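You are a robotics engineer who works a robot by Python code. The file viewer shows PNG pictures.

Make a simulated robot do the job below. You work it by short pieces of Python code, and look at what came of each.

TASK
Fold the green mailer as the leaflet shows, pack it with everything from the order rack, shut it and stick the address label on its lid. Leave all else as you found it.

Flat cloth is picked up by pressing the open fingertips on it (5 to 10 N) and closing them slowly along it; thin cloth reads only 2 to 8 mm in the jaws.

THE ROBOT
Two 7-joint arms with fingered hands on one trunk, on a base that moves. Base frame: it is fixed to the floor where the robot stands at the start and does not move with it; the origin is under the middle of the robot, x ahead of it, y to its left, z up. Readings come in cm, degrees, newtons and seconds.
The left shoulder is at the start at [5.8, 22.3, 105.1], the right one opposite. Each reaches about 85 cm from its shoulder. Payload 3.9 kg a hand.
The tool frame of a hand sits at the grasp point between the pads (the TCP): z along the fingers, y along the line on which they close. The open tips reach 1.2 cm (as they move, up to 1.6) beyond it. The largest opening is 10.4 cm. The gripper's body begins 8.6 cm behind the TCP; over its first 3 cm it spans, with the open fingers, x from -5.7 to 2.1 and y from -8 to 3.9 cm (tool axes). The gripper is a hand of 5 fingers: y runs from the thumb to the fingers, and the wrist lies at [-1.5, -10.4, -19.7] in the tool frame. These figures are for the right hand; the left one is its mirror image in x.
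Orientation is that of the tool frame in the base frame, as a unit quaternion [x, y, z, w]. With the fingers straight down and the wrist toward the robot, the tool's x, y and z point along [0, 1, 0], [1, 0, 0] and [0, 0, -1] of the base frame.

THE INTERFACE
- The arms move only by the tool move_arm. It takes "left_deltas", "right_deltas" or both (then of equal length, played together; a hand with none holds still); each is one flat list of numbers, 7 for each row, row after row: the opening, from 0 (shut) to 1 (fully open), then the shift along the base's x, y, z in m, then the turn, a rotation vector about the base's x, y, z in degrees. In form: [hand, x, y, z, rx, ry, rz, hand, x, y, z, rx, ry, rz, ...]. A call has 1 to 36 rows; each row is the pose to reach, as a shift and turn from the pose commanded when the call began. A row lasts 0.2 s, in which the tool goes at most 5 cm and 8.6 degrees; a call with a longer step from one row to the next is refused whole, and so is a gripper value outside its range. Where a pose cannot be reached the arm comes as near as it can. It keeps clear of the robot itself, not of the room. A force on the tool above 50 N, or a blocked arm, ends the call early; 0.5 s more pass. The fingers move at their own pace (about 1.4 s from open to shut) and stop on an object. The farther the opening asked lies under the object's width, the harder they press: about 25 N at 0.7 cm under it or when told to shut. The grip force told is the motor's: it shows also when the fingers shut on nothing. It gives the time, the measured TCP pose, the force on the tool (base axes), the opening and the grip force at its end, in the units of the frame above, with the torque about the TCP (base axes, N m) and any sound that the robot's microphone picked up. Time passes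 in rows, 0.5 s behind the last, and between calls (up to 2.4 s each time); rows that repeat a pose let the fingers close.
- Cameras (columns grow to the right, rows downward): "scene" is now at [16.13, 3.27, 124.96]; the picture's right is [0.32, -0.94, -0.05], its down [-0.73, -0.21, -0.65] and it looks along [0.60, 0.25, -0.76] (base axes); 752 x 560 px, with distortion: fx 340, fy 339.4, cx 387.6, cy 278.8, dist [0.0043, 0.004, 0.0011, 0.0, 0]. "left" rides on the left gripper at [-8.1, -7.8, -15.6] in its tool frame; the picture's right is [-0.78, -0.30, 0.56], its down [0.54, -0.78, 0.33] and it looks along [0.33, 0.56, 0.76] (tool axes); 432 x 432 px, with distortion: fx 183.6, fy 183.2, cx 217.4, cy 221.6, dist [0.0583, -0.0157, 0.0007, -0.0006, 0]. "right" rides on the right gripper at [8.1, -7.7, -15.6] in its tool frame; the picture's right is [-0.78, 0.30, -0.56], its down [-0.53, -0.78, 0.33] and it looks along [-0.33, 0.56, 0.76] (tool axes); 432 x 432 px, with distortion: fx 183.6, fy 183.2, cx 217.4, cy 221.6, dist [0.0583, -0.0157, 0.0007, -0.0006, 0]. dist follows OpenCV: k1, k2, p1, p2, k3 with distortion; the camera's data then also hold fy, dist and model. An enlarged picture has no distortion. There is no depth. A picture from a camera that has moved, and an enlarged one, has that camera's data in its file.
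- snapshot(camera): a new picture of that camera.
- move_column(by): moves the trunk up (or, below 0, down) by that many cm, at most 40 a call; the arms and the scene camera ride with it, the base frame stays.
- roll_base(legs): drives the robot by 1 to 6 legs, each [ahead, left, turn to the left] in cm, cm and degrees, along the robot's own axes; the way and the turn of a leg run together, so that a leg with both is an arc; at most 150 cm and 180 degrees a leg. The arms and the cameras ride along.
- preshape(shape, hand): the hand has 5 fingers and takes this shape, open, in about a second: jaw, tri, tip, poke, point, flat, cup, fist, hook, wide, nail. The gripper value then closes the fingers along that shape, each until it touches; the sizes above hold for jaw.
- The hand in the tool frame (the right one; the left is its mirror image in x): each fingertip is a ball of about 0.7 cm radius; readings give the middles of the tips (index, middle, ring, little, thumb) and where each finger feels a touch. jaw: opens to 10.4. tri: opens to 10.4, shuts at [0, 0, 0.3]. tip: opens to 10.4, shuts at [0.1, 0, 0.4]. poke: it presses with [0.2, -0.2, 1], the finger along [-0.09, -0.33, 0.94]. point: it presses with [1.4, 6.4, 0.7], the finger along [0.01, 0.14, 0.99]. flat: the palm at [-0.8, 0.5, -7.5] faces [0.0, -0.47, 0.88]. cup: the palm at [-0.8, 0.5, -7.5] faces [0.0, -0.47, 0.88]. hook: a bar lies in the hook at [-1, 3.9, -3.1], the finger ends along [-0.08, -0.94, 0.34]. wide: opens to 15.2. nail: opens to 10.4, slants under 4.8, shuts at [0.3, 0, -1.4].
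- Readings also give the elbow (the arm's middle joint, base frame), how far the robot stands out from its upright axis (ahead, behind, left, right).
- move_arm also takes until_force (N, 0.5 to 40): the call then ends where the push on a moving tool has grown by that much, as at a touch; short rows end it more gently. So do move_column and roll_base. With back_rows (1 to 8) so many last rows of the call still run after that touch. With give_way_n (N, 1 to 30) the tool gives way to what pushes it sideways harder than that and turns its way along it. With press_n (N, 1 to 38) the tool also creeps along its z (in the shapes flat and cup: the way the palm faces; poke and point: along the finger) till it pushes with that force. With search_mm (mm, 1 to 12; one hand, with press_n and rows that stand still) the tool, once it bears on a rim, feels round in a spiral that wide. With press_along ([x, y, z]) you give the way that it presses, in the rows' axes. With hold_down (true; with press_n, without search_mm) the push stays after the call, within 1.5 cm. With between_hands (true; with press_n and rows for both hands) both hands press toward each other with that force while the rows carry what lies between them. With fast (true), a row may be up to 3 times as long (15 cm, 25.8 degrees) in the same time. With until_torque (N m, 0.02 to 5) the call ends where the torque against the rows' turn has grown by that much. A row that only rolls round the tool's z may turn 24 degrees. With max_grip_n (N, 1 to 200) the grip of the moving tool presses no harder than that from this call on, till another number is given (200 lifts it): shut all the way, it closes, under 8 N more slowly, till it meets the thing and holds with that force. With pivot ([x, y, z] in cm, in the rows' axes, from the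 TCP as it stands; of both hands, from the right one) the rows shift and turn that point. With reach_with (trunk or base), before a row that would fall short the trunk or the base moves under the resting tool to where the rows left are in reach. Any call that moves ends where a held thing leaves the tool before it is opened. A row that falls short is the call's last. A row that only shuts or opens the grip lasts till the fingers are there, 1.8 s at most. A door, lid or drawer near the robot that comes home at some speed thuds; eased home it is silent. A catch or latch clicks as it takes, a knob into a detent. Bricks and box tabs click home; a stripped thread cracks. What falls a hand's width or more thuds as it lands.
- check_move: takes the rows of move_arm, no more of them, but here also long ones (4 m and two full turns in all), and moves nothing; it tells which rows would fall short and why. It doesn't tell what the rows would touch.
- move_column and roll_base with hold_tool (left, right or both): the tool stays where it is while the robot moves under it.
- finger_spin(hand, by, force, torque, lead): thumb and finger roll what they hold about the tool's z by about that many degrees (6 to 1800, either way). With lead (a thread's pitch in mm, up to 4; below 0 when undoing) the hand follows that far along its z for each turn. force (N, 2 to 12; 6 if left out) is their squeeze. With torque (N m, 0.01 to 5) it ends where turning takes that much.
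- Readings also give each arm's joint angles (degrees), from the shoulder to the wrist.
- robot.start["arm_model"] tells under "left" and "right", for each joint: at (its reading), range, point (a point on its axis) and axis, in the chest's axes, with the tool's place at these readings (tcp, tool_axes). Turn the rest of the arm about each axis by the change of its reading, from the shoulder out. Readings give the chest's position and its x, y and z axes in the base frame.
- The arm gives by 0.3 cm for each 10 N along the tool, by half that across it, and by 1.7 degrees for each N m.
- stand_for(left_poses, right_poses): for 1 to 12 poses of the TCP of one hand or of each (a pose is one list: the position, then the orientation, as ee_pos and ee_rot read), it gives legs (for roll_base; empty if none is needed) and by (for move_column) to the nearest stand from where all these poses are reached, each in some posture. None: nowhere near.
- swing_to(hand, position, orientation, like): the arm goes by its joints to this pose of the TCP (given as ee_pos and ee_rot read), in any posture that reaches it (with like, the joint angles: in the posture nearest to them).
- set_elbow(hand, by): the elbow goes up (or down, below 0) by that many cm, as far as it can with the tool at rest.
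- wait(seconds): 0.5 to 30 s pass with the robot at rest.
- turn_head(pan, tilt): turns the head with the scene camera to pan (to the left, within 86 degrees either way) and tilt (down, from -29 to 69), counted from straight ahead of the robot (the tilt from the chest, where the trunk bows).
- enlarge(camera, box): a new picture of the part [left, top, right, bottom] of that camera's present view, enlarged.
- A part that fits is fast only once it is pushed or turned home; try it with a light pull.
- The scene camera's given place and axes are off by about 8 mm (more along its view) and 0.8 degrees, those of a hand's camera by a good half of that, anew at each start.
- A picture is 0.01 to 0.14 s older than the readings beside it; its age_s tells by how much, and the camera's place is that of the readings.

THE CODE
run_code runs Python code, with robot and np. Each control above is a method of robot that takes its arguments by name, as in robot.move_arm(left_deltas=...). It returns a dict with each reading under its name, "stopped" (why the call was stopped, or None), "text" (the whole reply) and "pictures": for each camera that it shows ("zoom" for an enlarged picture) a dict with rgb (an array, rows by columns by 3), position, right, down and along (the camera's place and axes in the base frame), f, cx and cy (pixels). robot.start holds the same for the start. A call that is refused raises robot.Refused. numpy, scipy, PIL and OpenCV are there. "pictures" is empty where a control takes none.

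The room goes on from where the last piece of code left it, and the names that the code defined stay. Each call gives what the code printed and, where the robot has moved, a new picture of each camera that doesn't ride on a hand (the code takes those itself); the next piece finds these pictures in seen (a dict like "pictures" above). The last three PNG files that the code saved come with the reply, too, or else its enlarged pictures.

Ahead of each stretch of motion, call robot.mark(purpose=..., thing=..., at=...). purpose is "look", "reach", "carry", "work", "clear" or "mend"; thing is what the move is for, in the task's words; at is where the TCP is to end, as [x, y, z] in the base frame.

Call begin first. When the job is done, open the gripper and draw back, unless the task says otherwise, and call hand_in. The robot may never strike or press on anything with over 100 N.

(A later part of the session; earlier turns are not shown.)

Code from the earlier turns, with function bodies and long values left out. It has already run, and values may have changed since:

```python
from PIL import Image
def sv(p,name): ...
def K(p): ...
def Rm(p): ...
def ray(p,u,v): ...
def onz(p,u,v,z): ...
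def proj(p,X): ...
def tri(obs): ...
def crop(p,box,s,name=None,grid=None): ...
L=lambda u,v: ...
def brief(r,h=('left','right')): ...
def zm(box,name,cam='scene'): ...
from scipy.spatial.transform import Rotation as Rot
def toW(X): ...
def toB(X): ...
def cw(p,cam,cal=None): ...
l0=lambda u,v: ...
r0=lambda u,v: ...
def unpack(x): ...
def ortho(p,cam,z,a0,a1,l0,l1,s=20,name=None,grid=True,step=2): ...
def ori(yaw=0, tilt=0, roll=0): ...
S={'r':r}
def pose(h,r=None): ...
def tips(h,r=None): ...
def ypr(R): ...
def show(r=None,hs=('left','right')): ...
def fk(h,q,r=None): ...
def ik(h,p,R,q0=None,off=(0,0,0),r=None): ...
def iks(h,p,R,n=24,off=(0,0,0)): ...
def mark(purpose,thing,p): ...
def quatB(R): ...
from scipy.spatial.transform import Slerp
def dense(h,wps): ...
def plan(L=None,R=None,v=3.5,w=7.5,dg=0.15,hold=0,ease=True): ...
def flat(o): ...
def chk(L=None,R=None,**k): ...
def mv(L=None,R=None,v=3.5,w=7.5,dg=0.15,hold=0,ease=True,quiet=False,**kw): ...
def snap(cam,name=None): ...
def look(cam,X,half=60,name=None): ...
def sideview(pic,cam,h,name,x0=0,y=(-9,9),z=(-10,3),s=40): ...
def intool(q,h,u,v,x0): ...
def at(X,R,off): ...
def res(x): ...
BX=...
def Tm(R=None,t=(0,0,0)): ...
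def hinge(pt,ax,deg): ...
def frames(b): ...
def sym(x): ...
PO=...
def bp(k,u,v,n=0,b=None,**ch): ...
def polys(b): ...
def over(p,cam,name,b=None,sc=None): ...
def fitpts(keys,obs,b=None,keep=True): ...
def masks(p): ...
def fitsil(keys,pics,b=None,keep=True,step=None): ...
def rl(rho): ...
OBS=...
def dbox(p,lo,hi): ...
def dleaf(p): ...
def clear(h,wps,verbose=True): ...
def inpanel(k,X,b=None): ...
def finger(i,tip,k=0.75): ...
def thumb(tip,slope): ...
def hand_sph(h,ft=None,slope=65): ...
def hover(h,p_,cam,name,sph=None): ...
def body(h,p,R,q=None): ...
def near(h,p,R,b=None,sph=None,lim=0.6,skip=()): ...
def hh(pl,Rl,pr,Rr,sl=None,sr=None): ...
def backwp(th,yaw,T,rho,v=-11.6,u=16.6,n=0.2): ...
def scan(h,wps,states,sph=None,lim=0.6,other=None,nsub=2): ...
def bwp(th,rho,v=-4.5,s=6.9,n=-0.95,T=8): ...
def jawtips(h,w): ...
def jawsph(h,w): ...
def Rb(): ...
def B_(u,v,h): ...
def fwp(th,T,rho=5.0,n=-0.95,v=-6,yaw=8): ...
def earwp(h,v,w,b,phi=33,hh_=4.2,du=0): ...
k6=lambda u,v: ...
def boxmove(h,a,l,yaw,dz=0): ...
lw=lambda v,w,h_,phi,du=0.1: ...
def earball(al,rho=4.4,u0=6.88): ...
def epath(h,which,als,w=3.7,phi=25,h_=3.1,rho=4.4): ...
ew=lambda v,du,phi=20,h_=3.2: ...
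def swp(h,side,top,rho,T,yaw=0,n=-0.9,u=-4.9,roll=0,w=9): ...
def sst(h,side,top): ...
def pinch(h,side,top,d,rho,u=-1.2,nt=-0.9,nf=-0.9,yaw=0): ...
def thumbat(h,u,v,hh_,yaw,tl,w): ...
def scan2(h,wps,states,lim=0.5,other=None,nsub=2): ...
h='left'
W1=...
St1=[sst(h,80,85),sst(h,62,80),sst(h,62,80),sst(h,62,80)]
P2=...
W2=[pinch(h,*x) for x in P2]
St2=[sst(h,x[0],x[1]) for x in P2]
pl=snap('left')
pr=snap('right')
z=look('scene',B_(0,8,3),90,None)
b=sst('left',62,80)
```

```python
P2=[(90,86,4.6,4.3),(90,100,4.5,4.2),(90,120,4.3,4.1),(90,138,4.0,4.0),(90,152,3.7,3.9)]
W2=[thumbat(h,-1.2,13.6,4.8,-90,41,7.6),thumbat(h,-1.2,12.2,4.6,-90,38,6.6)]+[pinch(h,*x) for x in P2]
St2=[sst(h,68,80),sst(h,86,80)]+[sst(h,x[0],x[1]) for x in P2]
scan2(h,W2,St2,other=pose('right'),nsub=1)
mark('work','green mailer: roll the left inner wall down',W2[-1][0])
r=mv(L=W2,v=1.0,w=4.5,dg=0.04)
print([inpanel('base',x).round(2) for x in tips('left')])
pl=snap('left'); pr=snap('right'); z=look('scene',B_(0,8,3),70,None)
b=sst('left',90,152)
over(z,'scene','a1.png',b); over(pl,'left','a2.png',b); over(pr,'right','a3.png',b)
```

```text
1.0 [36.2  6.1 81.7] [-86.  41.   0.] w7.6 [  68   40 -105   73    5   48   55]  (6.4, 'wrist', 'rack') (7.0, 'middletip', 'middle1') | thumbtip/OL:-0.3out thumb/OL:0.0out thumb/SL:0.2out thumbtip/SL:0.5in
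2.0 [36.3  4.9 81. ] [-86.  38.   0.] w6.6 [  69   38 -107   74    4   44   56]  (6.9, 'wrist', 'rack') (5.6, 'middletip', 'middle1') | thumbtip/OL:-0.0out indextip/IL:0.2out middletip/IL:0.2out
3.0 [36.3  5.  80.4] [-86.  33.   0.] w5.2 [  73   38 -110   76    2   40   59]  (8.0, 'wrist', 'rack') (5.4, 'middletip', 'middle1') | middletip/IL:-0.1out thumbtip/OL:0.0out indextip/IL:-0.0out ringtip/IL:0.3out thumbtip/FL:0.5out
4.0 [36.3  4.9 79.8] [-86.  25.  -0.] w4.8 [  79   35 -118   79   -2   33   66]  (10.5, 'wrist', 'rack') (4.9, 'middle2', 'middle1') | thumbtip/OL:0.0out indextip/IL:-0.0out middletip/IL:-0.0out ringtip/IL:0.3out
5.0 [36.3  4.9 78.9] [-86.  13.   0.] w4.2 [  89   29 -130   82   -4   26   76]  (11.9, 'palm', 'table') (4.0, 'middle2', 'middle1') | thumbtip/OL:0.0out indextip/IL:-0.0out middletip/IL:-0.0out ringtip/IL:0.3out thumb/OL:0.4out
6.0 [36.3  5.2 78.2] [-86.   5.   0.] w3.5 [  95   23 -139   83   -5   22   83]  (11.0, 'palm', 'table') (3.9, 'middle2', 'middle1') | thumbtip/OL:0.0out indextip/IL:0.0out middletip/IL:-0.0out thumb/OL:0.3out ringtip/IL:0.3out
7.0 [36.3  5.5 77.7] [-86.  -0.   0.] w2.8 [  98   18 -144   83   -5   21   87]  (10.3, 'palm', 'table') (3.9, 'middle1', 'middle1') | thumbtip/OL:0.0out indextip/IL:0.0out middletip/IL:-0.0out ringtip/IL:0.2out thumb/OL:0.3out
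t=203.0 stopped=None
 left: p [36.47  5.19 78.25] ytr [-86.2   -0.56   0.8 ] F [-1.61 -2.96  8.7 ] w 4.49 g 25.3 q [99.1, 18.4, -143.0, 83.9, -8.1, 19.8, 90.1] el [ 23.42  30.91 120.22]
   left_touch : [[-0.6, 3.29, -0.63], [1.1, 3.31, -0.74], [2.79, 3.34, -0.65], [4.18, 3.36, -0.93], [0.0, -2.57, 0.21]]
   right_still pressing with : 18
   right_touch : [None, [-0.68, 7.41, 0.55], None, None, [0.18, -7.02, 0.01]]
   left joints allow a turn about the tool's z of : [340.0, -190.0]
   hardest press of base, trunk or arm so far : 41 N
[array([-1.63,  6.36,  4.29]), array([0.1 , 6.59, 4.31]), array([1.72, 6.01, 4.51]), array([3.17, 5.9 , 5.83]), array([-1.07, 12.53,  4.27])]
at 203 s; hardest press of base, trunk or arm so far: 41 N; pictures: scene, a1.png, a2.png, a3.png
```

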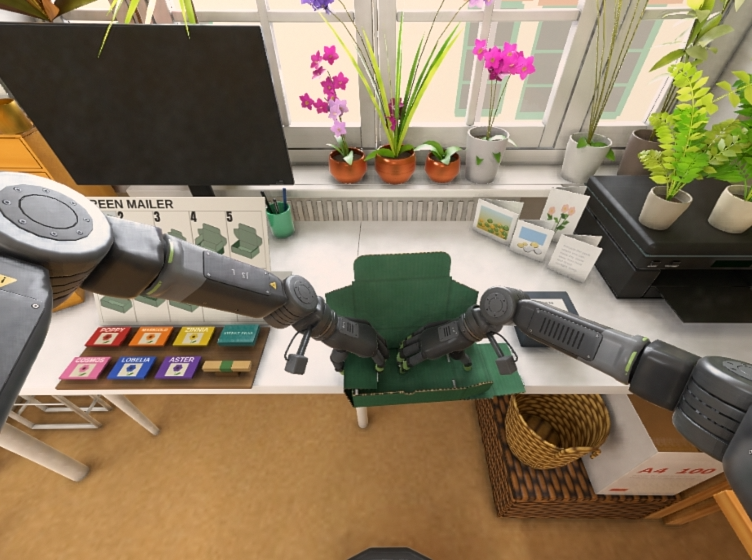

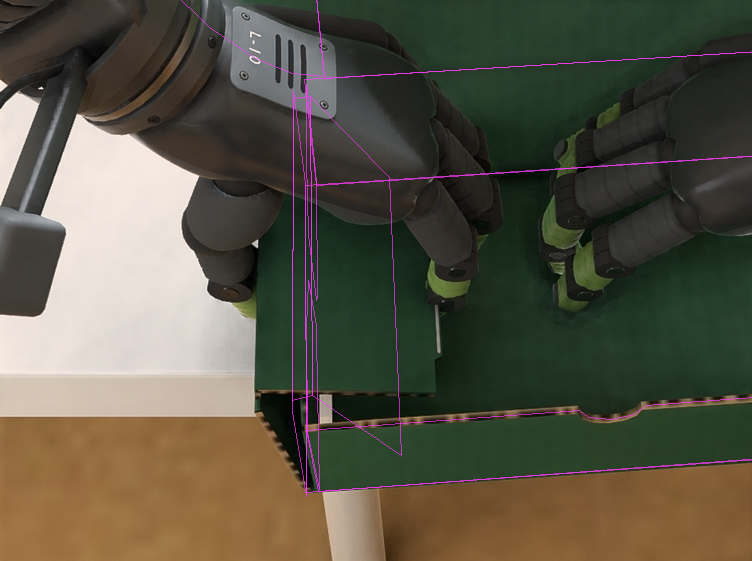

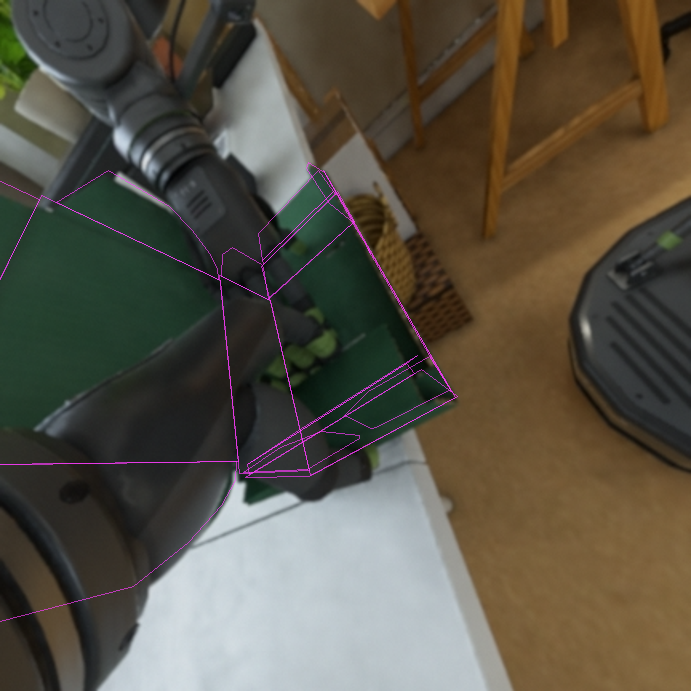

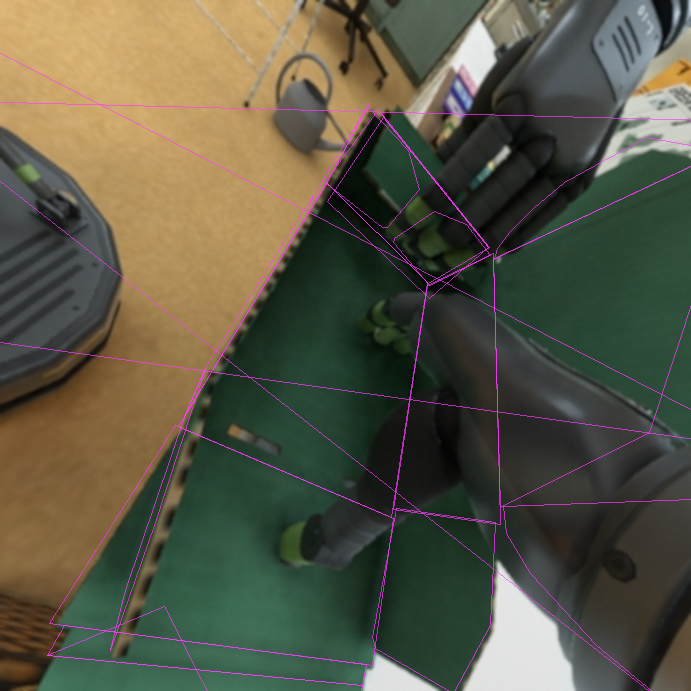

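```python
BX.update(OL=78,SL=59,IL=59)
def topfor(h,wp,side):
    s_=1 if h=='left' else -1; k='L' if s_>0 else 'R'; F=wp[0]+wp[1].apply(jawtips(h,wp[2]*15.2)[0])
    for top in np.arange(60,186,1.):
        x=inpanel('I'+k,F,sst(h,side,top))
        if x[2]<=-0.9: return top,round(abs(x[1])-18.1,1)
    return top,None
W3=[thumbat(h,-1.2,12.5,4.4,-90,8,6.5),thumbat(h,-1.2,12.4,4.6,-90,24,8),thumbat(h,-1.2,12.2,5.1,-90,42,8),thumbat(h,-1.2,11.9,5.3,-90,43,6),thumbat(h,-1.2,11.9,5.3,-90,43,3.3)]
St3=[sst(h,79,100),sst(h,81,82),sst(h,84,82),sst(h,90,82),sst(h,90,82)]
scan2(h,W3,St3,other=pose('right'))
W4=[thumbat(h,-1.2,11.9,d,-90,t,3.3) for d,t in((5.0,36),(4.7,27),(4.4,18),(4.0,9),(3.6,3),(3.2,0))]
print([topfor(h,w_,90) for w_ in W3[-1:]+W4])
St4=[sst(h,90,topfor(h,w_,90)[0]) for w_ in W4]
scan2(h,W3[-1:]+W4,St3[-1:]+St4,other=pose('right'),nsub=1)
```

```text
0.5 [36.4  4.8 78.6]  w4.6   (11.3, 'palm', 'table') (3.3, 'middle2', 'middle1') | thumbtip/OL:-0.7out little/IL:-0.7out thumb/OL:-0.6out littletip/IL:-0.3in thumb/SL:-0.2out index/IL:0.0out ring/IL:-0.0in middle/IL:0.4in thumb/IL:0.4in
1.0 [36.4  4.3 78.9] [-86.   8.  -0.] w6.5 [  93   25 -134   83   -7   23   83]  (11.8, 'palm', 'table') (2.7, 'middle2', 'middle1') | thumbtip/OL:-0.3out thumb/OL:-0.2out littletip/IL:-0.1out thumb/SL:0.0out little/IL:0.2out
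1.5 [36.4  4.1 79.7]  w7.2   (12.6, 'palm', 'table') (3.0, 'ringtip', 'middle1') | thumbtip/OL:-0.2out thumb/OL:-0.0out thumb/SL:0.2out littletip/IL:0.4out
2.0 [36.4  3.9 80.5] [-86.  24.  -0.] w8.0 [  81   35 -118   80   -3   32   68]  (11.7, 'wrist', 'rack') (3.5, 'middletip', 'middle1') | thumbtip/OL:-0.2out thumb/OL:0.0out thumb/SL:0.3out
2.5 [36.4  4.2 81.3]  w8.0   (9.1, 'wrist', 'rack') (4.9, 'middletip', 'middle1') | thumbtip/OL:-0.2out thumb/OL:0.2out
3.0 [36.3  4.6 82.1] [-86.  42.   0.] w8.0 [  68   38 -105   73    6   47   54]  (6.6, 'wrist', 'rack') (6.4, 'middletip', 'middle1') | thumbtip/OL:-0.2out thumb/OL:0.3out
3.5 [36.3  4.8 82. ]  w7.0   (6.2, 'wrist', 'rack') (6.5, 'middletip', 'middle1') | thumbtip/OL:-0.1out thumb/OL:0.5out
4.0 [36.3  5.1 81.8] [-86.  43.   0.] w6.0 [  66   38 -104   72    7   49   53]  (5.8, 'wrist', 'rack') (6.6, 'middletip', 'middle1') | thumbtip/OL:-0.0out thumbtip/FL:0.5out
4.5 [36.3  5.6 81.3]  w4.7   (5.3, 'wrist', 'rack') (7.0, 'middletip', 'middle1') | thumbtip/OL:-0.0out thumbtip/FL:0.5out
5.0 [36.2  6.1 80.8] [-86.  43.   0.] w3.3 [  65   39 -104   70    7   51   52]  (4.9, 'wrist', 'rack') (7.5, 'middletip', 'middle1') | thumbtip/OL:-0.0out indextip/IL:0.3out middletip/IL:0.3out thumbtip/FL:0.5out
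[(np.float64(76.0), np.float64(2.5)), (np.float64(93.0), np.float64(2.5)), (np.float64(110.0), np.float64(2.7)), (np.float64(125.0), np.float64(3.0)), (np.float64(137.0), np.float64(3.6)), (np.float64(145.0), np.float64(4.2)), (np.float64(149.0), np.float64(4.6))]
1.0 [36.2  6.1 80.8] [-86.  43.   0.] w3.3 [  69   38 -111   70   14   51   48]  (4.9, 'wrist', 'rack') (7.5, 'middletip', 'middle1') | thumbtip/OL:-0.0out indextip/IL:0.3out middletip/IL:0.3out thumbtip/FL:0.5out
2.0 [36.3  5.9 80.3] [-86.  36.   0.] w3.3 [  74   37 -115   74   11   44   52]  (6.9, 'wrist', 'rack') (6.9, 'middletip', 'middle1') | thumbtip/OL:-0.0out indextip/IL:0.0out middletip/IL:-0.0out ringtip/IL:0.3out thumbtip/FL:0.5out
3.0 [36.3  5.6 79.7] [-86.  27.   0.] w3.3 [  80   36 -122   78    7   36   58]  (9.5, 'wrist', 'rack') (6.1, 'middle2', 'middle1') | thumbtip/OL:-0.0out indextip/IL:0.0out middletip/IL:-0.0out ringtip/IL:0.3out thumbtip/FL:0.5out
4.0 [36.3  5.4 79.1] [-86.  18.   0.] w3.3 [  87   31 -130   81    5   29   65]  (12.0, 'palm', 'table') (5.2, 'middle2', 'middle1') | thumbtip/OL:-0.0out indextip/IL:0.0out middletip/IL:0.0out ringtip/IL:0.3out thumbtip/FL:0.5out thumb/OL:0.5out
5.0 [36.3  5.3 78.4] [-86.   9.   0.] w3.3 [  94   25 -138   82    4   24   72]  (11.2, 'palm', 'table') (4.4, 'middle2', 'middle1') | thumbtip/OL:-0.0out indextip/IL:0.0out middletip/IL:-0.0out ringtip/IL:0.2out thumb/OL:0.4out thumbtip/FL:0.5out
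6.0 [36.3  5.3 77.7] [-86.   3.   0.] w3.3 [  97   19 -144   82    4   22   77]  (10.4, 'palm', 'table') (4.0, 'middle2', 'middle1') | thumbtip/OL:-0.0out indextip/IL:0.0out middletip/IL:0.0out thumb/OL:0.3out ringtip/IL:0.3out thumbtip/FL:0.5out
7.0 [36.3  5.2 77.2] [-86.  -0.   0.] w3.3 [  98   17 -145   82    1   21   82]  (9.8, 'palm', 'table') (3.6, 'middle1', 'middle1') | thumbtip/OL:0.0out indextip/IL:0.0out middletip/IL:-0.0out ringtip/IL:0.2out thumb/OL:0.3out thumbtip/FL:0.5out
at 203 s; hardest press of base, trunk or arm so far: 41 N; pictures: none, as the robot has not moved
```

```python
mark('mend','green mailer: fingers back onto the left inner wall',W3[-1][0])
r=mv(L=W3,v=1.5,w=6,dg=0.12,hold=1)
print([inpanel('base',x).round(2) for x in tips('left')])
pl=snap('left'); pr=snap('right'); z=look('scene',B_(0,8,3),70,None)
b=sst('left',90,82)
over(z,'scene','a1.png',b); over(pr,'right','a3.png',b)
```

```text
t=206.2 stopped=None
 left: p [35.96  6.45 80.44] ytr [-85.78  43.26  -0.96] F [-0.08  0.44 -0.6 ] w 4.18 g 5.0 q [64.2, 39.0, -102.3, 70.1, 4.5, 51.1, 53.6] el [ 15.68  41.02 105.28]
   left_touch : [None, None, None, None, [0.05, -2.12, 0.59]]
   right_still pressing with : 18
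   right_touch : [None, [-0.69, 7.44, 0.56], None, None, [0.27, -7.14, 0.09]]
   left joints allow a turn about the tool's z of : [250.0, -230.0]
   hardest press of base, trunk or arm so far : 41 N
[array([-2.04,  8.43,  8.4 ]), array([-0.34,  8.36,  8.42]), array([1.32, 8.87, 8.42]), array([2.72, 9.59, 9.39]), array([-1.52, 12.5 ,  4.66])]
at 206 s; hardest press of base, trunk or arm so far: 41 N; pictures: scene, a1.png, a3.png
```

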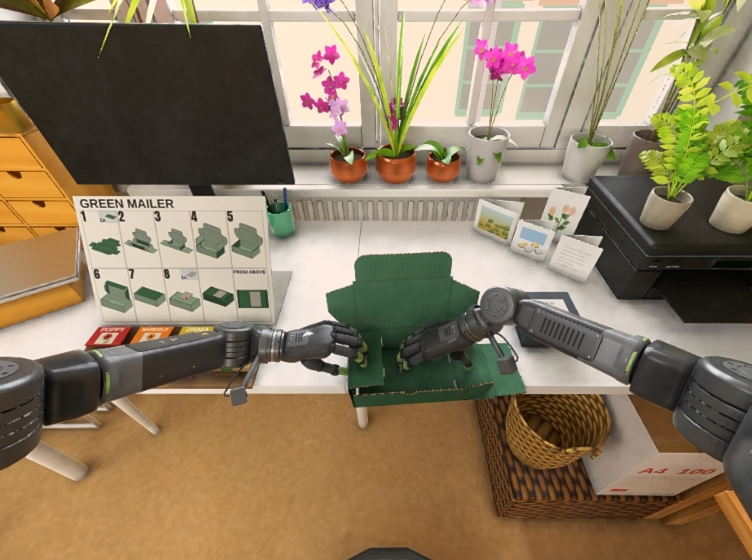

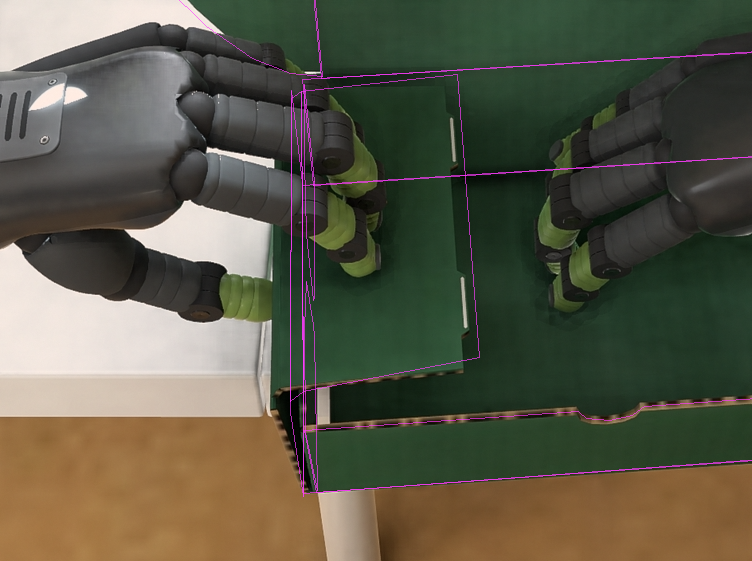

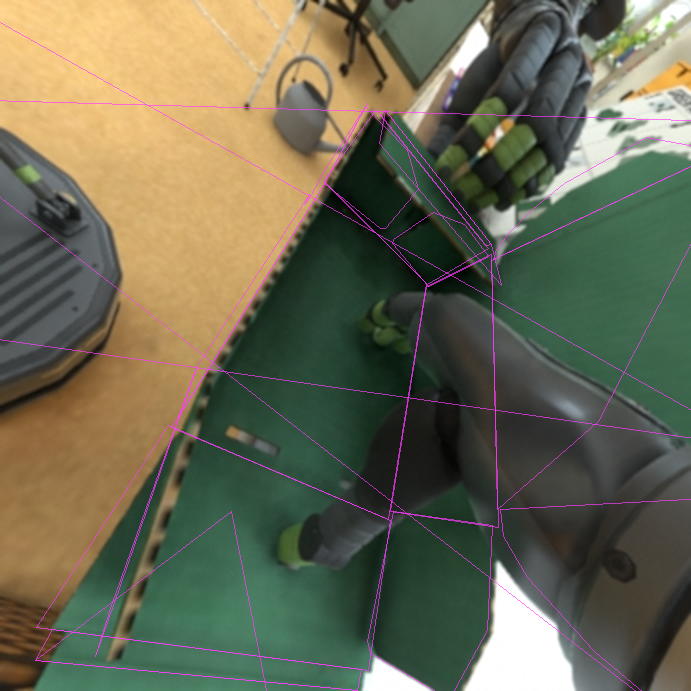

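```python
mark('work','green mailer: roll the left inner wall down',W4[3][0])
r=mv(L=W4[:4],v=0.8,w=4.5)
print([inpanel('base',x).round(2) for x in tips('left')])
pr=snap('right'); z=look('scene',B_(0,8,3),70,None)
b=sst('left',90,137)
over(z,'scene','a1.png',b); over(pr,'right','a3.png',b)
```

```text
t=208.9 stopped=None
 left: p [36.43  5.28 78.37] ytr [-85.92   8.98  -0.01] F [-0.14  2.34  0.2 ] w 3.27 g 5.9 q [91.2, 27.5, -132.0, 83.0, -10.5, 23.4, 83.5] el [ 21.7   35.66 116.63]
   left_touch : [[-0.67, 1.63, 0.73], None, [2.81, 1.49, 0.37], None, [0.01, -1.73, 0.36]]
   right_still pressing with : 18
   right_touch : [None, [-0.77, 7.41, 0.4], None, None, [0.23, -7.04, 0.16]]
   left joints allow a turn about the tool's z of : [290.0, -200.0]
   hardest press of base, trunk or arm so far : 41 N
[array([-1.61,  7.31,  4.64]), array([0.03, 7.2 , 4.6 ]), array([1.77, 7.64, 4.91]), array([3.21, 7.71, 6.15]), array([-1.09, 11.77,  3.99])]
at 209 s; hardest press of base, trunk or arm so far: 41 N; pictures: scene, a1.png, a3.png
```

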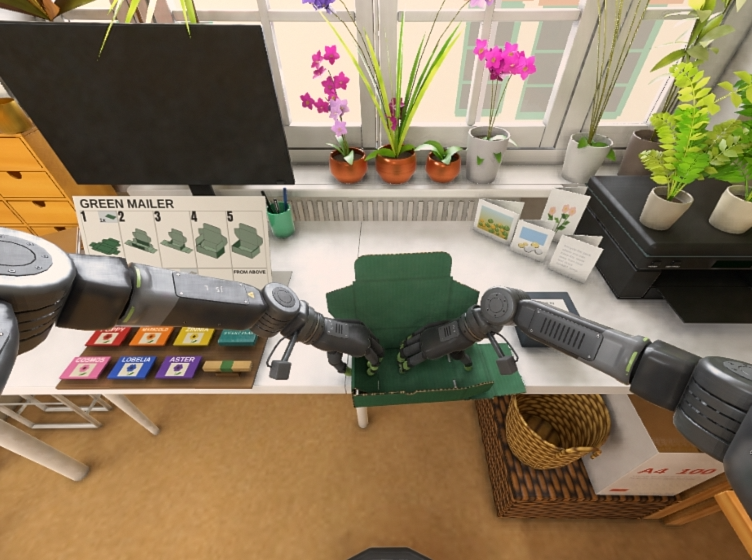

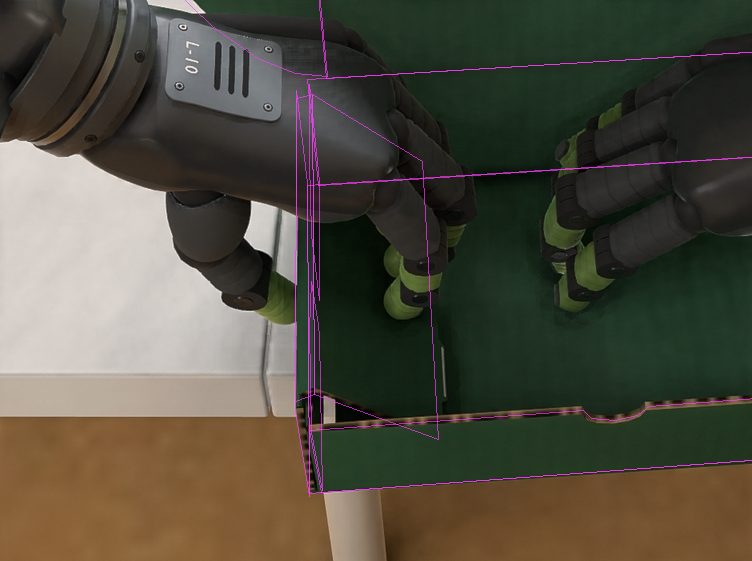

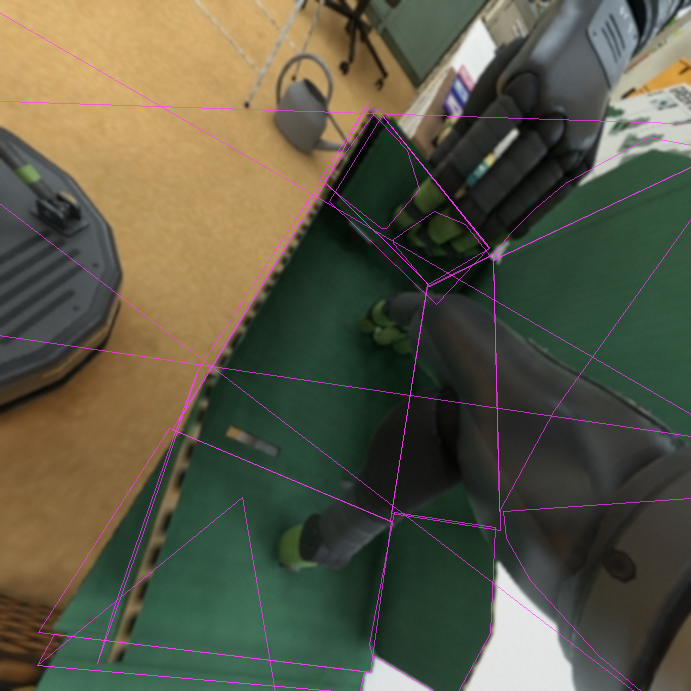

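```python
W5=[thumbat(h,-1.2,11.85,3.6,-90,3,3.3),thumbat(h,-1.2,11.85,3.3,-90,0,3.3),thumbat(h,-1.2,11.85,3.0,-90,0,2.2),thumbat(h,-1.2,11.7,2.7,-90,0,0.8)]
mark('work','green mailer: click the left inner wall into its slots',W5[-1][0])
r=mv(L=W5,v=0.6,w=4,dg=0.021,hold=3,ease=False)
print([inpanel('base',x).round(2) for x in tips('left')])
pr=snap('right'); z=look('scene',B_(0,8,3),70,None)
b=sst('left',90,180)
over(z,'scene','a1.png',b); over(pr,'right','a3.png',b)
```

```text
t=212.5 stopped=None
 left: p [36.09  6.41 76.84] ytr [-86.43   0.04   0.23] F [-0.89  5.07  7.1 ] w 1.31 g 20.0 q [96.1, 20.8, -141.0, 82.7, -11.5, 21.0, 90.2] el [ 23.4   32.34 118.9 ]
   left_mean force : [-1.74, 5.18, 6.41]
   left_touch : [[-0.45, 0.62, 0.24], [1.17, 0.6, 0.29], [2.6, 0.5, -0.07], None, [-0.01, -0.37, 0.11]]
   right_mean force : [0.58, -4.04, 17.9]
   right_still pressing with : 18
   right_touch : [None, [-0.75, 7.39, 0.48], None, None, [0.33, -7.12, 0.07]]
   left joints allow a turn about the tool's z of : [340.0, -200.0]
   hardest press of base, trunk or arm so far : 41 N
[array([-1.84,  9.73,  2.89]), array([-0.23,  9.6 ,  2.94]), array([1.26, 9.61, 3.23]), array([2.92, 9.48, 4.3 ]), array([-1.36, 11.53,  3.02])]
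at 212 s; hardest press of base, trunk or arm so far: 41 N; pictures: scene, a1.png, a3.png
```

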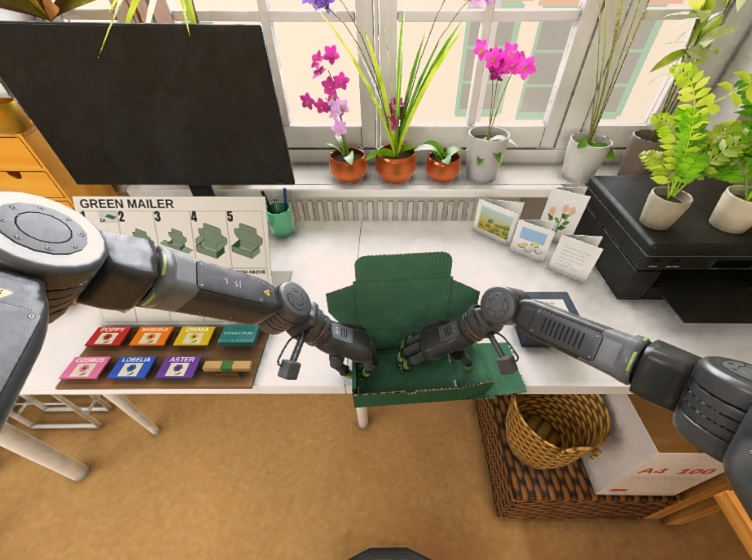

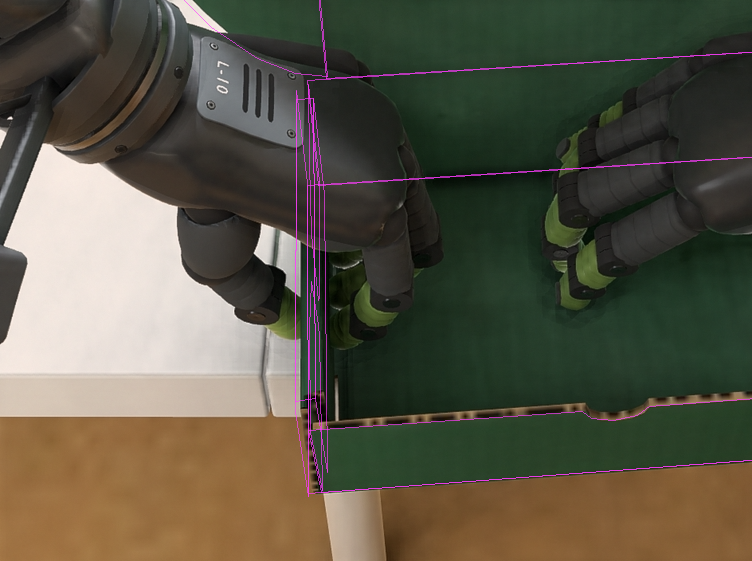

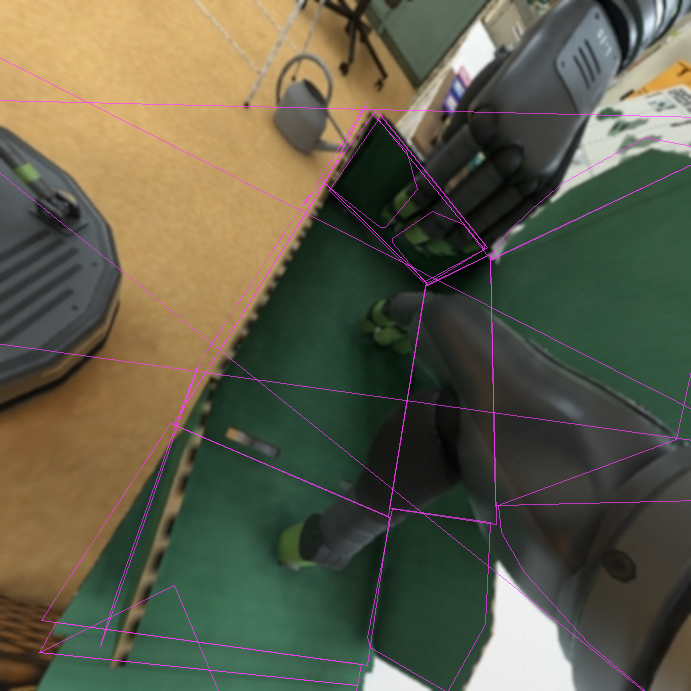

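```python
print(r['text'])
z=look('scene',B_(-3,10,1),24,'a1.png'); z2=look('right',B_(-2,10,1),45,'a2.png')
```

```text
time_s: 212.5
left_ee_pos: [40.2, 50.54, 76.84]
left_ee_rot: [0.984, 0.175, 0.002, 0.0]
left_wrist_force: [-2.3, 4.6, 7.1]
left_mean force: [-1.74, 5.18, 6.41]
left_ft_torque: [0.02, 0.02, -0.06]
left_width: 1.31
left_grasp_force: 20.0
left_shape: wide
left_fingertips: [[-0.51, 0.98, 0.25], [1.1, 1.1, 0.21], [2.59, 1.09, -0.08], [4.26, 1.21, -1.14], [-0.04, -0.82, 0.12]]
left_touch: [[-0.45, 0.62, 0.24], [1.17, 0.6, 0.29], [2.6, 0.5, -0.07], -, [-0.01, -0.37, 0.11]]
left_joint angles: [96.1, 20.8, -141.0, 82.7, -11.5, 21.0, 90.2]
left_elbow: [20.62, 71.77, 118.9]
right_ee_pos: [48.1, 35.24, 74.05]
right_ee_rot: [-0.159, 0.987, 0.016, 0.036]
right_wrist_force: [1.4, -4.3, 17.7]
right_mean force: [0.58, -4.04, 17.9]
right_still pressing with: 18
right_ft_torque: [0.81, 0.18, 0.19]
right_width: 12.6
right_grasp_force: 0.0
right_shape: wide
right_fingertips: [[0.61, 6.94, -0.36], [-1.13, 7.16, -0.33], [-2.84, 7.04, -0.61], [-4.35, 6.67, -2.66], [0.26, -7.14, -0.45]]
right_touch: [-, [-0.75, 7.39, 0.48], -, -, [0.33, -7.12, 0.07]]
right_joint angles: [58.7, 32.1, -79.1, 71.3, 100.6, -51.5, -70.1]
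right_elbow: [34.13, 1.56, 102.92]
left joints allow a turn about the tool's z of: [340.0, -200.0]
trunk travel left (down, up): [-29.6, 9.5]
robot x, y, heading: [-1.75, 30.79, 16.6]
stands out: [54.8, 37.0, 40.6, 45.4]
chest position: [-3.94, 30.44, 118.16]
chest axes: [[0.9581, 0.2843, -0.0335], [-0.2845, 0.9587, 0.0001], [0.0321, 0.0095, 0.9994]]
head pan, tilt: [0.1, 41.9]
hardest press of base, trunk or arm so far: 41 N
at 212 s; hardest press of base, trunk or arm so far: 41 N; pictures: a1.png, a2.png
```

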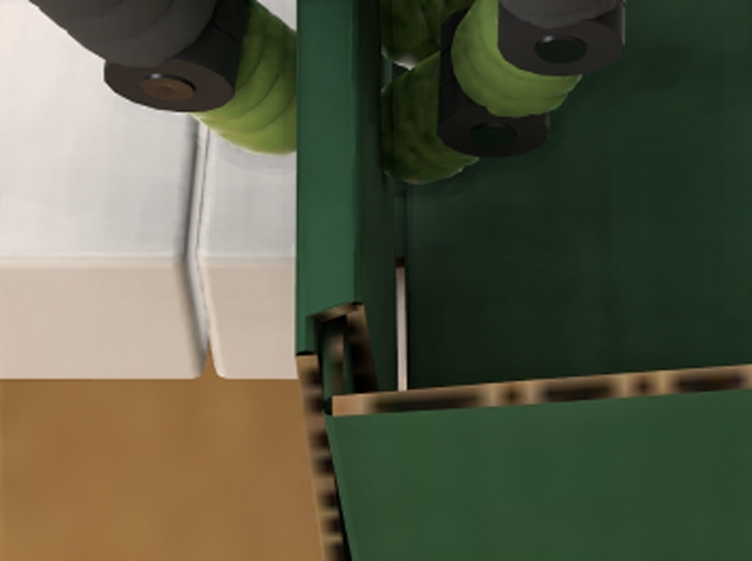

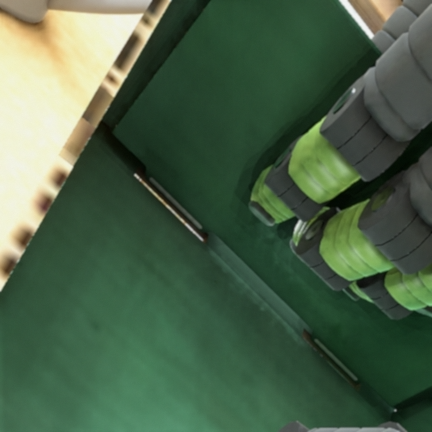

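```python
p,R=pose('left'); Tb=tips('left')[4]
def about(h,P,rv,shift=(0,0,0)):
    p,R=pose(h); Q=Rot.from_rotvec(Rb().apply(rv),degrees=True); return (P+Q.apply(p-P)+Rb().apply(shift),Q*R)
wp=about('left',Tb,[12,0,0],[0,0.15,0.2])
print(ypr(wp[1]),wp[0]); chk(L=[wp],w=2.5)
print(hh(wp[0],wp[1],*pose('right')))
mark('work','green mailer: click the left inner wall into its slots',wp[0])
r=mv(L=[wp],w=2.5,hold=2,ease=False)
print([inpanel('base',x).round(2) for x in tips('left')])
z=look('scene',B_(-3,10,1),24,'a1.png'); z2=look('right',B_(-2,10,1),45,'a2.png')
```

```text
[-86.44 -11.96   0.16] [36.08  6.55 76.87]
6 rows: every row is in reach
left fingertips at the last pose, as now bent (base frame): [[40.1, 49.5, 76.3], [41.6, 50.0, 76.3], [43.2, 50.5, 76.6], [44.8, 50.7, 77.6], [40.0, 51.3, 76.8]]
(4.3, 'middle1', 'middle1')
t=214.3 stopped=None
 left: p [36.17  6.2  76.84] ytr [-86.34 -11.91  -0.09] F [-1.05  0.31  5.6 ] w 1.06 g 9.8 q [99.7, 11.5, -146.2, 81.1, -27.5, 21.8, 113.9] el [ 24.06  27.16 121.47]
   left_mean force : [-0.5, -0.53, 5.28]
   left_touch : [[-0.57, 0.42, 0.34], [0.99, 0.53, 0.25], [2.75, 0.43, 0.09], None, [0.09, -0.5, 0.16]]
   right_mean force : [0.13, -2.8, 17.81]
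   right_still pressing with : 18
   right_touch : [None, [-0.72, 7.36, 0.41], None, None, [0.39, -7.09, 0.12]]
   left joints allow a turn about the tool's z of : [100.0, 0.0]
   hardest press of base, trunk or arm so far : 41 N
[array([-1.96,  9.58,  2.62]), array([-0.24,  9.58,  2.76]), array([1.4 , 9.52, 3.07]), array([2.92, 9.3 , 4.08]), array([-1.23, 11.49,  3.16])]
at 214 s; hardest press of base, trunk or arm so far: 41 N; pictures: scene, a1.png, a2.png
```

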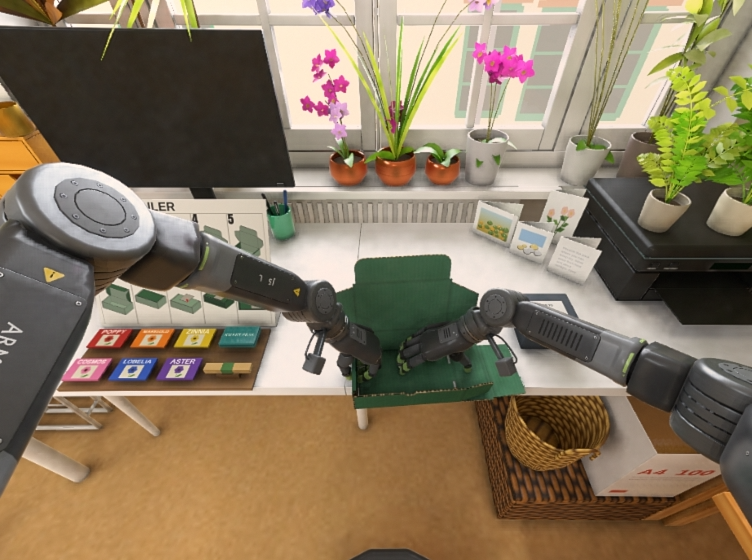

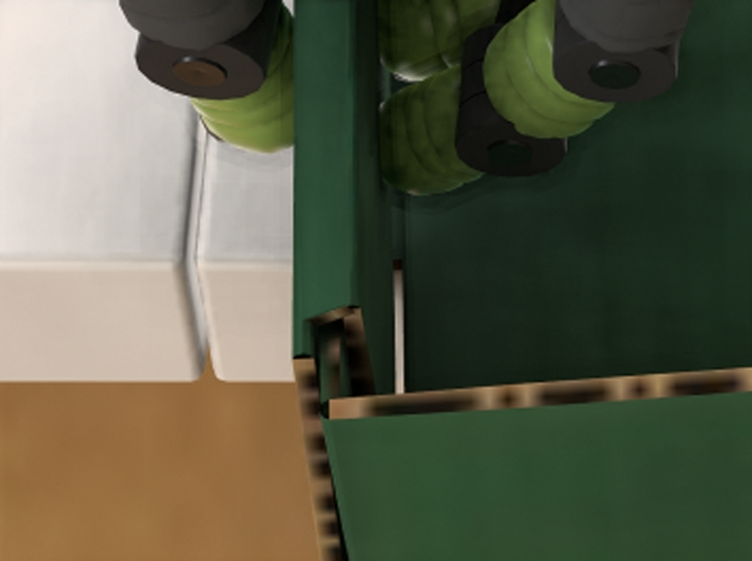

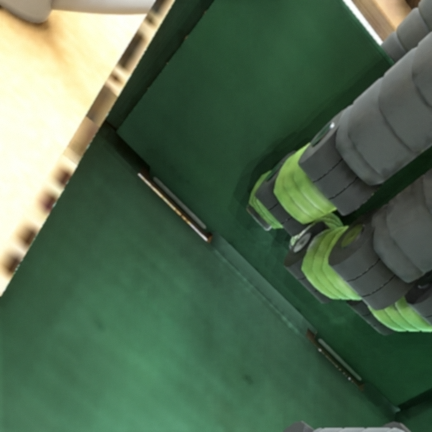

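```python
z2=look('right',B_(-3.5,10,0.3),20,'a2.png')
z=look('scene',B_(-3.5,-24.3,0),22,'a1.png')
z3=look('right',B_(3.5,10,0.3),20,None)
z4=look('right',B_(-3.5,-10.1,0),30,None)
Image.fromarray(np.hstack([z3['rgb'],z4['rgb']])).save('a3.png')
over(z2,'right','a2.png',sst('left',90,180))
```

```text
at 214 s; hardest press of base, trunk or arm so far: 41 N; pictures: a1.png, a3.png, a2.png
```

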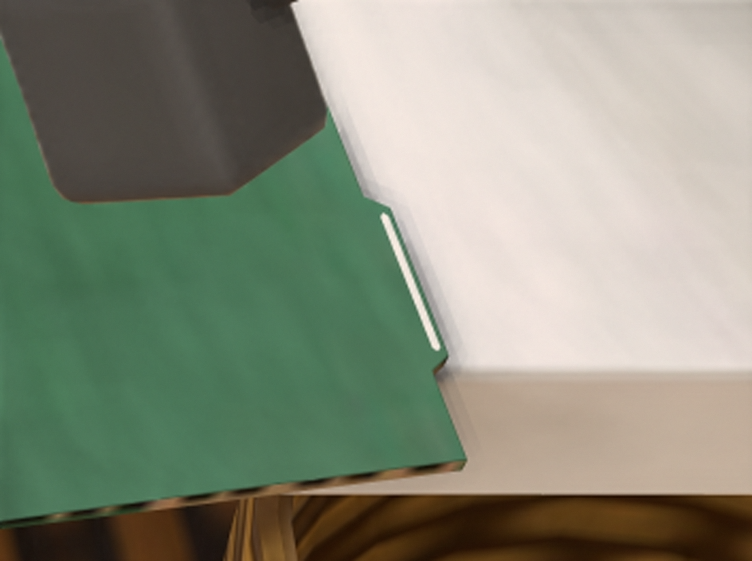

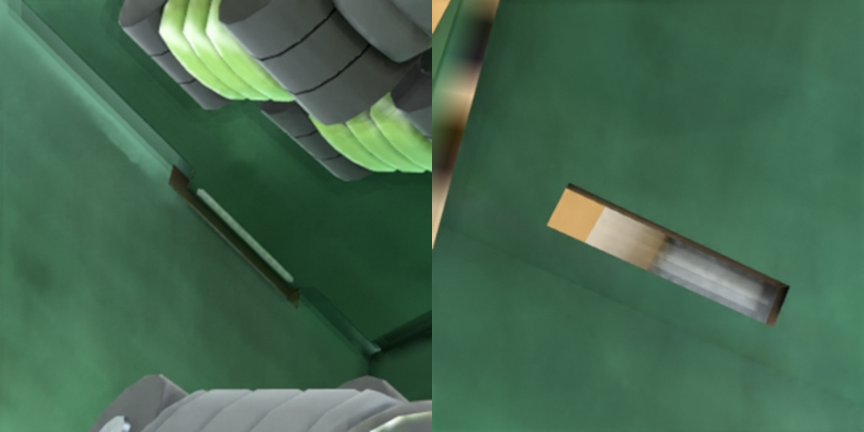

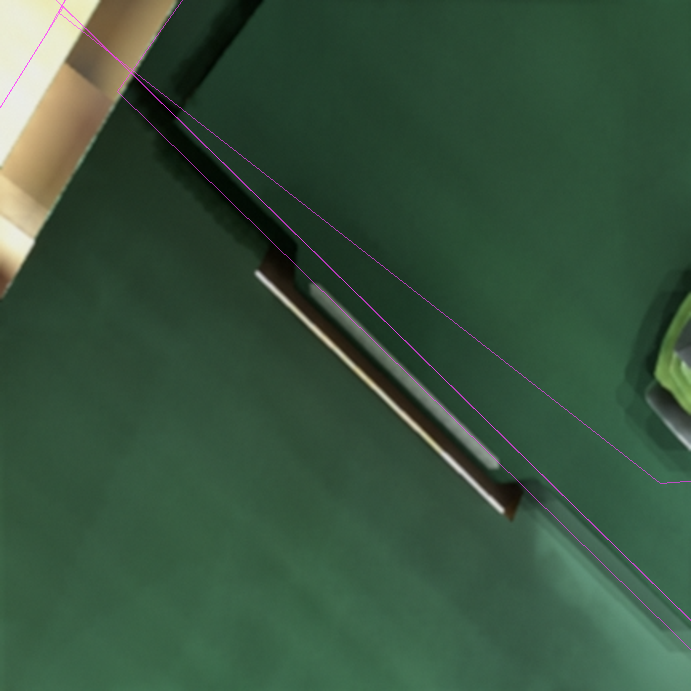

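```python
def midat(h,u,v,hh_,tl,w,yaw=-90,ask=None):
    s_=1 if h=='left' else -1; R=Rb()*ori(s_*yaw,tl); t=jawtips(h,w); return (at(B_(u,s_*v,hh_),R,(t[1]*[0,1,1]+t[4])/2),R,(w if ask is None else ask)/15.2)
Wa=[midat('left',-1.2,10.55,2.9,-6,1.6),midat('left',-1.2,10.55,3.2,26,1.7)]
Wb=[midat('left',-1.2,10.55,3.2,26,1.2,ask=0)]
Wc=[midat('left',-1.2,10.55,2.6,-10,1.0,ask=0)]
scan2('left',Wa+Wb+Wc,[sst('left',90,180)]*4,other=pose('right'),nsub=1)
mark('work','green mailer: click the left inner wall into its slots',Wc[-1][0])
r=mv(L=Wa,w=7,ease=False)
r=mv(L=Wb,hold=2,ease=False)
print([inpanel('base',x).round(2) for x in tips('left')])
z2=look('right',B_(-3.5,10,0.3),20,'a1.png')
r=mv(L=Wc,w=4,hold=2,ease=False)
print([inpanel('base',x).round(2) for x in tips('left')])
z2=look('right',B_(-3.5,10,0.3),20,'a2.png'); z=look('scene',B_(-3,10,1),24,'a3.png')
```

```text
1.0 [36.2  6.2 77. ] [-86.  -6.   0.] w1.6 [  96   18 -141   82  -27   22  108]  (9.3, 'palm', 'table') (4.3, 'middle1', 'middle1') | thumbtip/OL:0.2out thumb/OL:0.4out indextip/IL:0.4out middletip/IL:0.4out ringtip/IL:0.4out littletip/IL:0.4out
2.0 [36.2  6.4 77.2] [-86.  26.  -0.] w1.7 [  69   37 -107   74  -12   38   68]  (7.3, 'wrist', 'rack') (6.3, 'middle2', 'middle1') | littletip/IL:-0.6out little/IL:-0.5out little/SL:-0.3out littletip/BL:-0.2in little/BL:-0.1in thumbtip/OL:0.1out ringtip/IL:0.2out littletip/OL:0.3in indextip/IL:0.3out middletip/IL:0.3out little/OL:0.4in littletip/SL:0.4in ring/IL:0.4out index/IL:0.5out
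3.0 [36.2  6.4 77.2] [-86.  26.  -0.] w0.0 [  69   37 -107   74  -12   38   68]  (7.3, 'wrist', 'rack') (6.8, 'middle2', 'middle2') | little/BL:-0.8in littletip/BL:-0.7out thumbtip/OL:-0.7out little/SL:-0.7out ringtip/IL:-0.6out indextip/IL:-0.5out middletip/IL:-0.5out little/IL:-0.5in littletip/OL:-0.4in ring/IL:-0.4out little/OL:-0.3in index/IL:-0.3out littletip/IL:-0.3in thumbtip/FL:-0.2out ringtip/BL:-0.2in indextip/FL:-0.1in middle/IL:-0.1out ring/BL:0.0in thumb/OL:-0.0out index/FL:0.1in thumbtip/IL:0.2in middletip/FL:0.3in ringtip/OL:0.3in ring/SL:0.3in middletip/BL:0.4in indextip/OL:0.4in middletip/OL:0.4in index/SL:0.4out thumb/FL:0.5out
4.0 [36.2  6.2 76.7] [-86. -10.   0.] w0.0 [  98   13 -145   81  -26   21  111]  (8.8, 'palm', 'table') (4.5, 'middle1', 'middle1') | thumbtip/OL:-0.7out middletip/IL:-0.5out thumb/OL:-0.4out indextip/IL:-0.4out ringtip/IL:-0.3out littletip/IL:-0.3out thumbtip/FL:-0.2out indextip/FL:-0.0in thumb/FL:0.1out ringtip/BL:0.1in littletip/BL:0.1in index/IL:0.1out little/IL:0.1out middletip/FL:0.2in middle/IL:0.2out ring/IL:0.2out thumbtip/IL:0.2in middletip/BL:0.3in thumb/SL:0.3in middletip/OL:0.4in index/FL:0.5in indextip/OL:0.5in
t=216.1 stopped=None
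 left: p [36.05  6.42 76.89] ytr [-86.32  25.64  -0.37] F [ 0.64 -4.16 -1.2 ] w 1.63 g 0.1 q [65.5, 37.1, -101.5, 73.1, -19.5, 38.7, 73.0] el [ 16.19  39.97 106.59]
   left_touch : [None, [0.98, 0.71, 0.06], [2.69, 0.83, -0.35], [4.27, 1.27, -1.32], [0.03, -0.95, 0.6]]
   right_still pressing with : 18
   right_touch : [None, [-0.66, 7.53, 0.38], None, None, [0.23, -6.94, 0.13]]
   left joints allow a turn about the tool's z of : [260.0, -220.0]
   hardest press of base, trunk or arm so far : 41 N
t=217.3 stopped=None
 left: p [36.08  6.62 77.18] ytr [-86.43  25.72   0.12] F [-2.52 -2.17 -4.1 ] w 1.0 g 25.4 q [65.6, 37.5, -101.4, 73.4, -19.7, 38.7, 72.9] el [ 16.4   40.36 106.78]
   left_mean force : [0.25, -3.2, -2.31]
   left_touch : [[-0.34, 0.59, 0.17], [1.09, 0.6, 0.01], [2.79, 0.73, -0.31], [4.23, 1.36, -1.54], [0.03, -0.6, 0.39]]
   right_mean force : [-0.46, 0.33, 17.99]
   right_still pressing with : 18
   right_touch : [None, [-0.69, 7.4, 0.47], None, None, [0.27, -7.08, 0.15]]
   left joints allow a turn about the tool's z of : [260.0, -220.0]
   hardest press of base, trunk or arm so far : 41 N
[array([-1.68,  9.89,  3.61]), array([-0.32,  9.77,  3.76]), array([1.4 , 9.76, 4.18]), array([2.88, 9.81, 5.25]), array([-1.31, 11.7 ,  2.77])]
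t=219.6 stopped=None
 left: p [36.46  6.21 76.91] ytr [-85.42  -9.27   0.33] F [-1.51  3.69  2.2 ] w 0.67 g 24.7 q [97.2, 16.1, -140.8, 81.7, -36.5, 22.2, 118.6] el [ 24.11  29.86 120.05]
   left_mean force : [-2.3, 2.92, 2.19]
   left_touch : [[-0.7, 0.43, 0.48], [1.11, 0.35, 0.28], [2.67, 0.31, -0.07], None, [-0.15, -0.58, 0.2]]
   right_mean force : [0.19, 0.34, 18.94]
   right_still pressing with : 18
   right_touch : [None, [-0.68, 7.42, 0.53], None, None, [0.3, -7.09, 0.06]]
   left joints allow a turn about the tool's z of : [120.0, -10.0]
   hardest press of base, trunk or arm so far : 41 N
[array([-1.61,  9.82,  2.8 ]), array([0.16, 9.63, 2.87]), array([1.74, 9.65, 3.22]), array([3.25, 9.56, 4.34]), array([-1.05, 11.62,  3.23])]
at 220 s; hardest press of base, trunk or arm so far: 41 N; pictures: scene, a1.png, a2.png, a3.png
```

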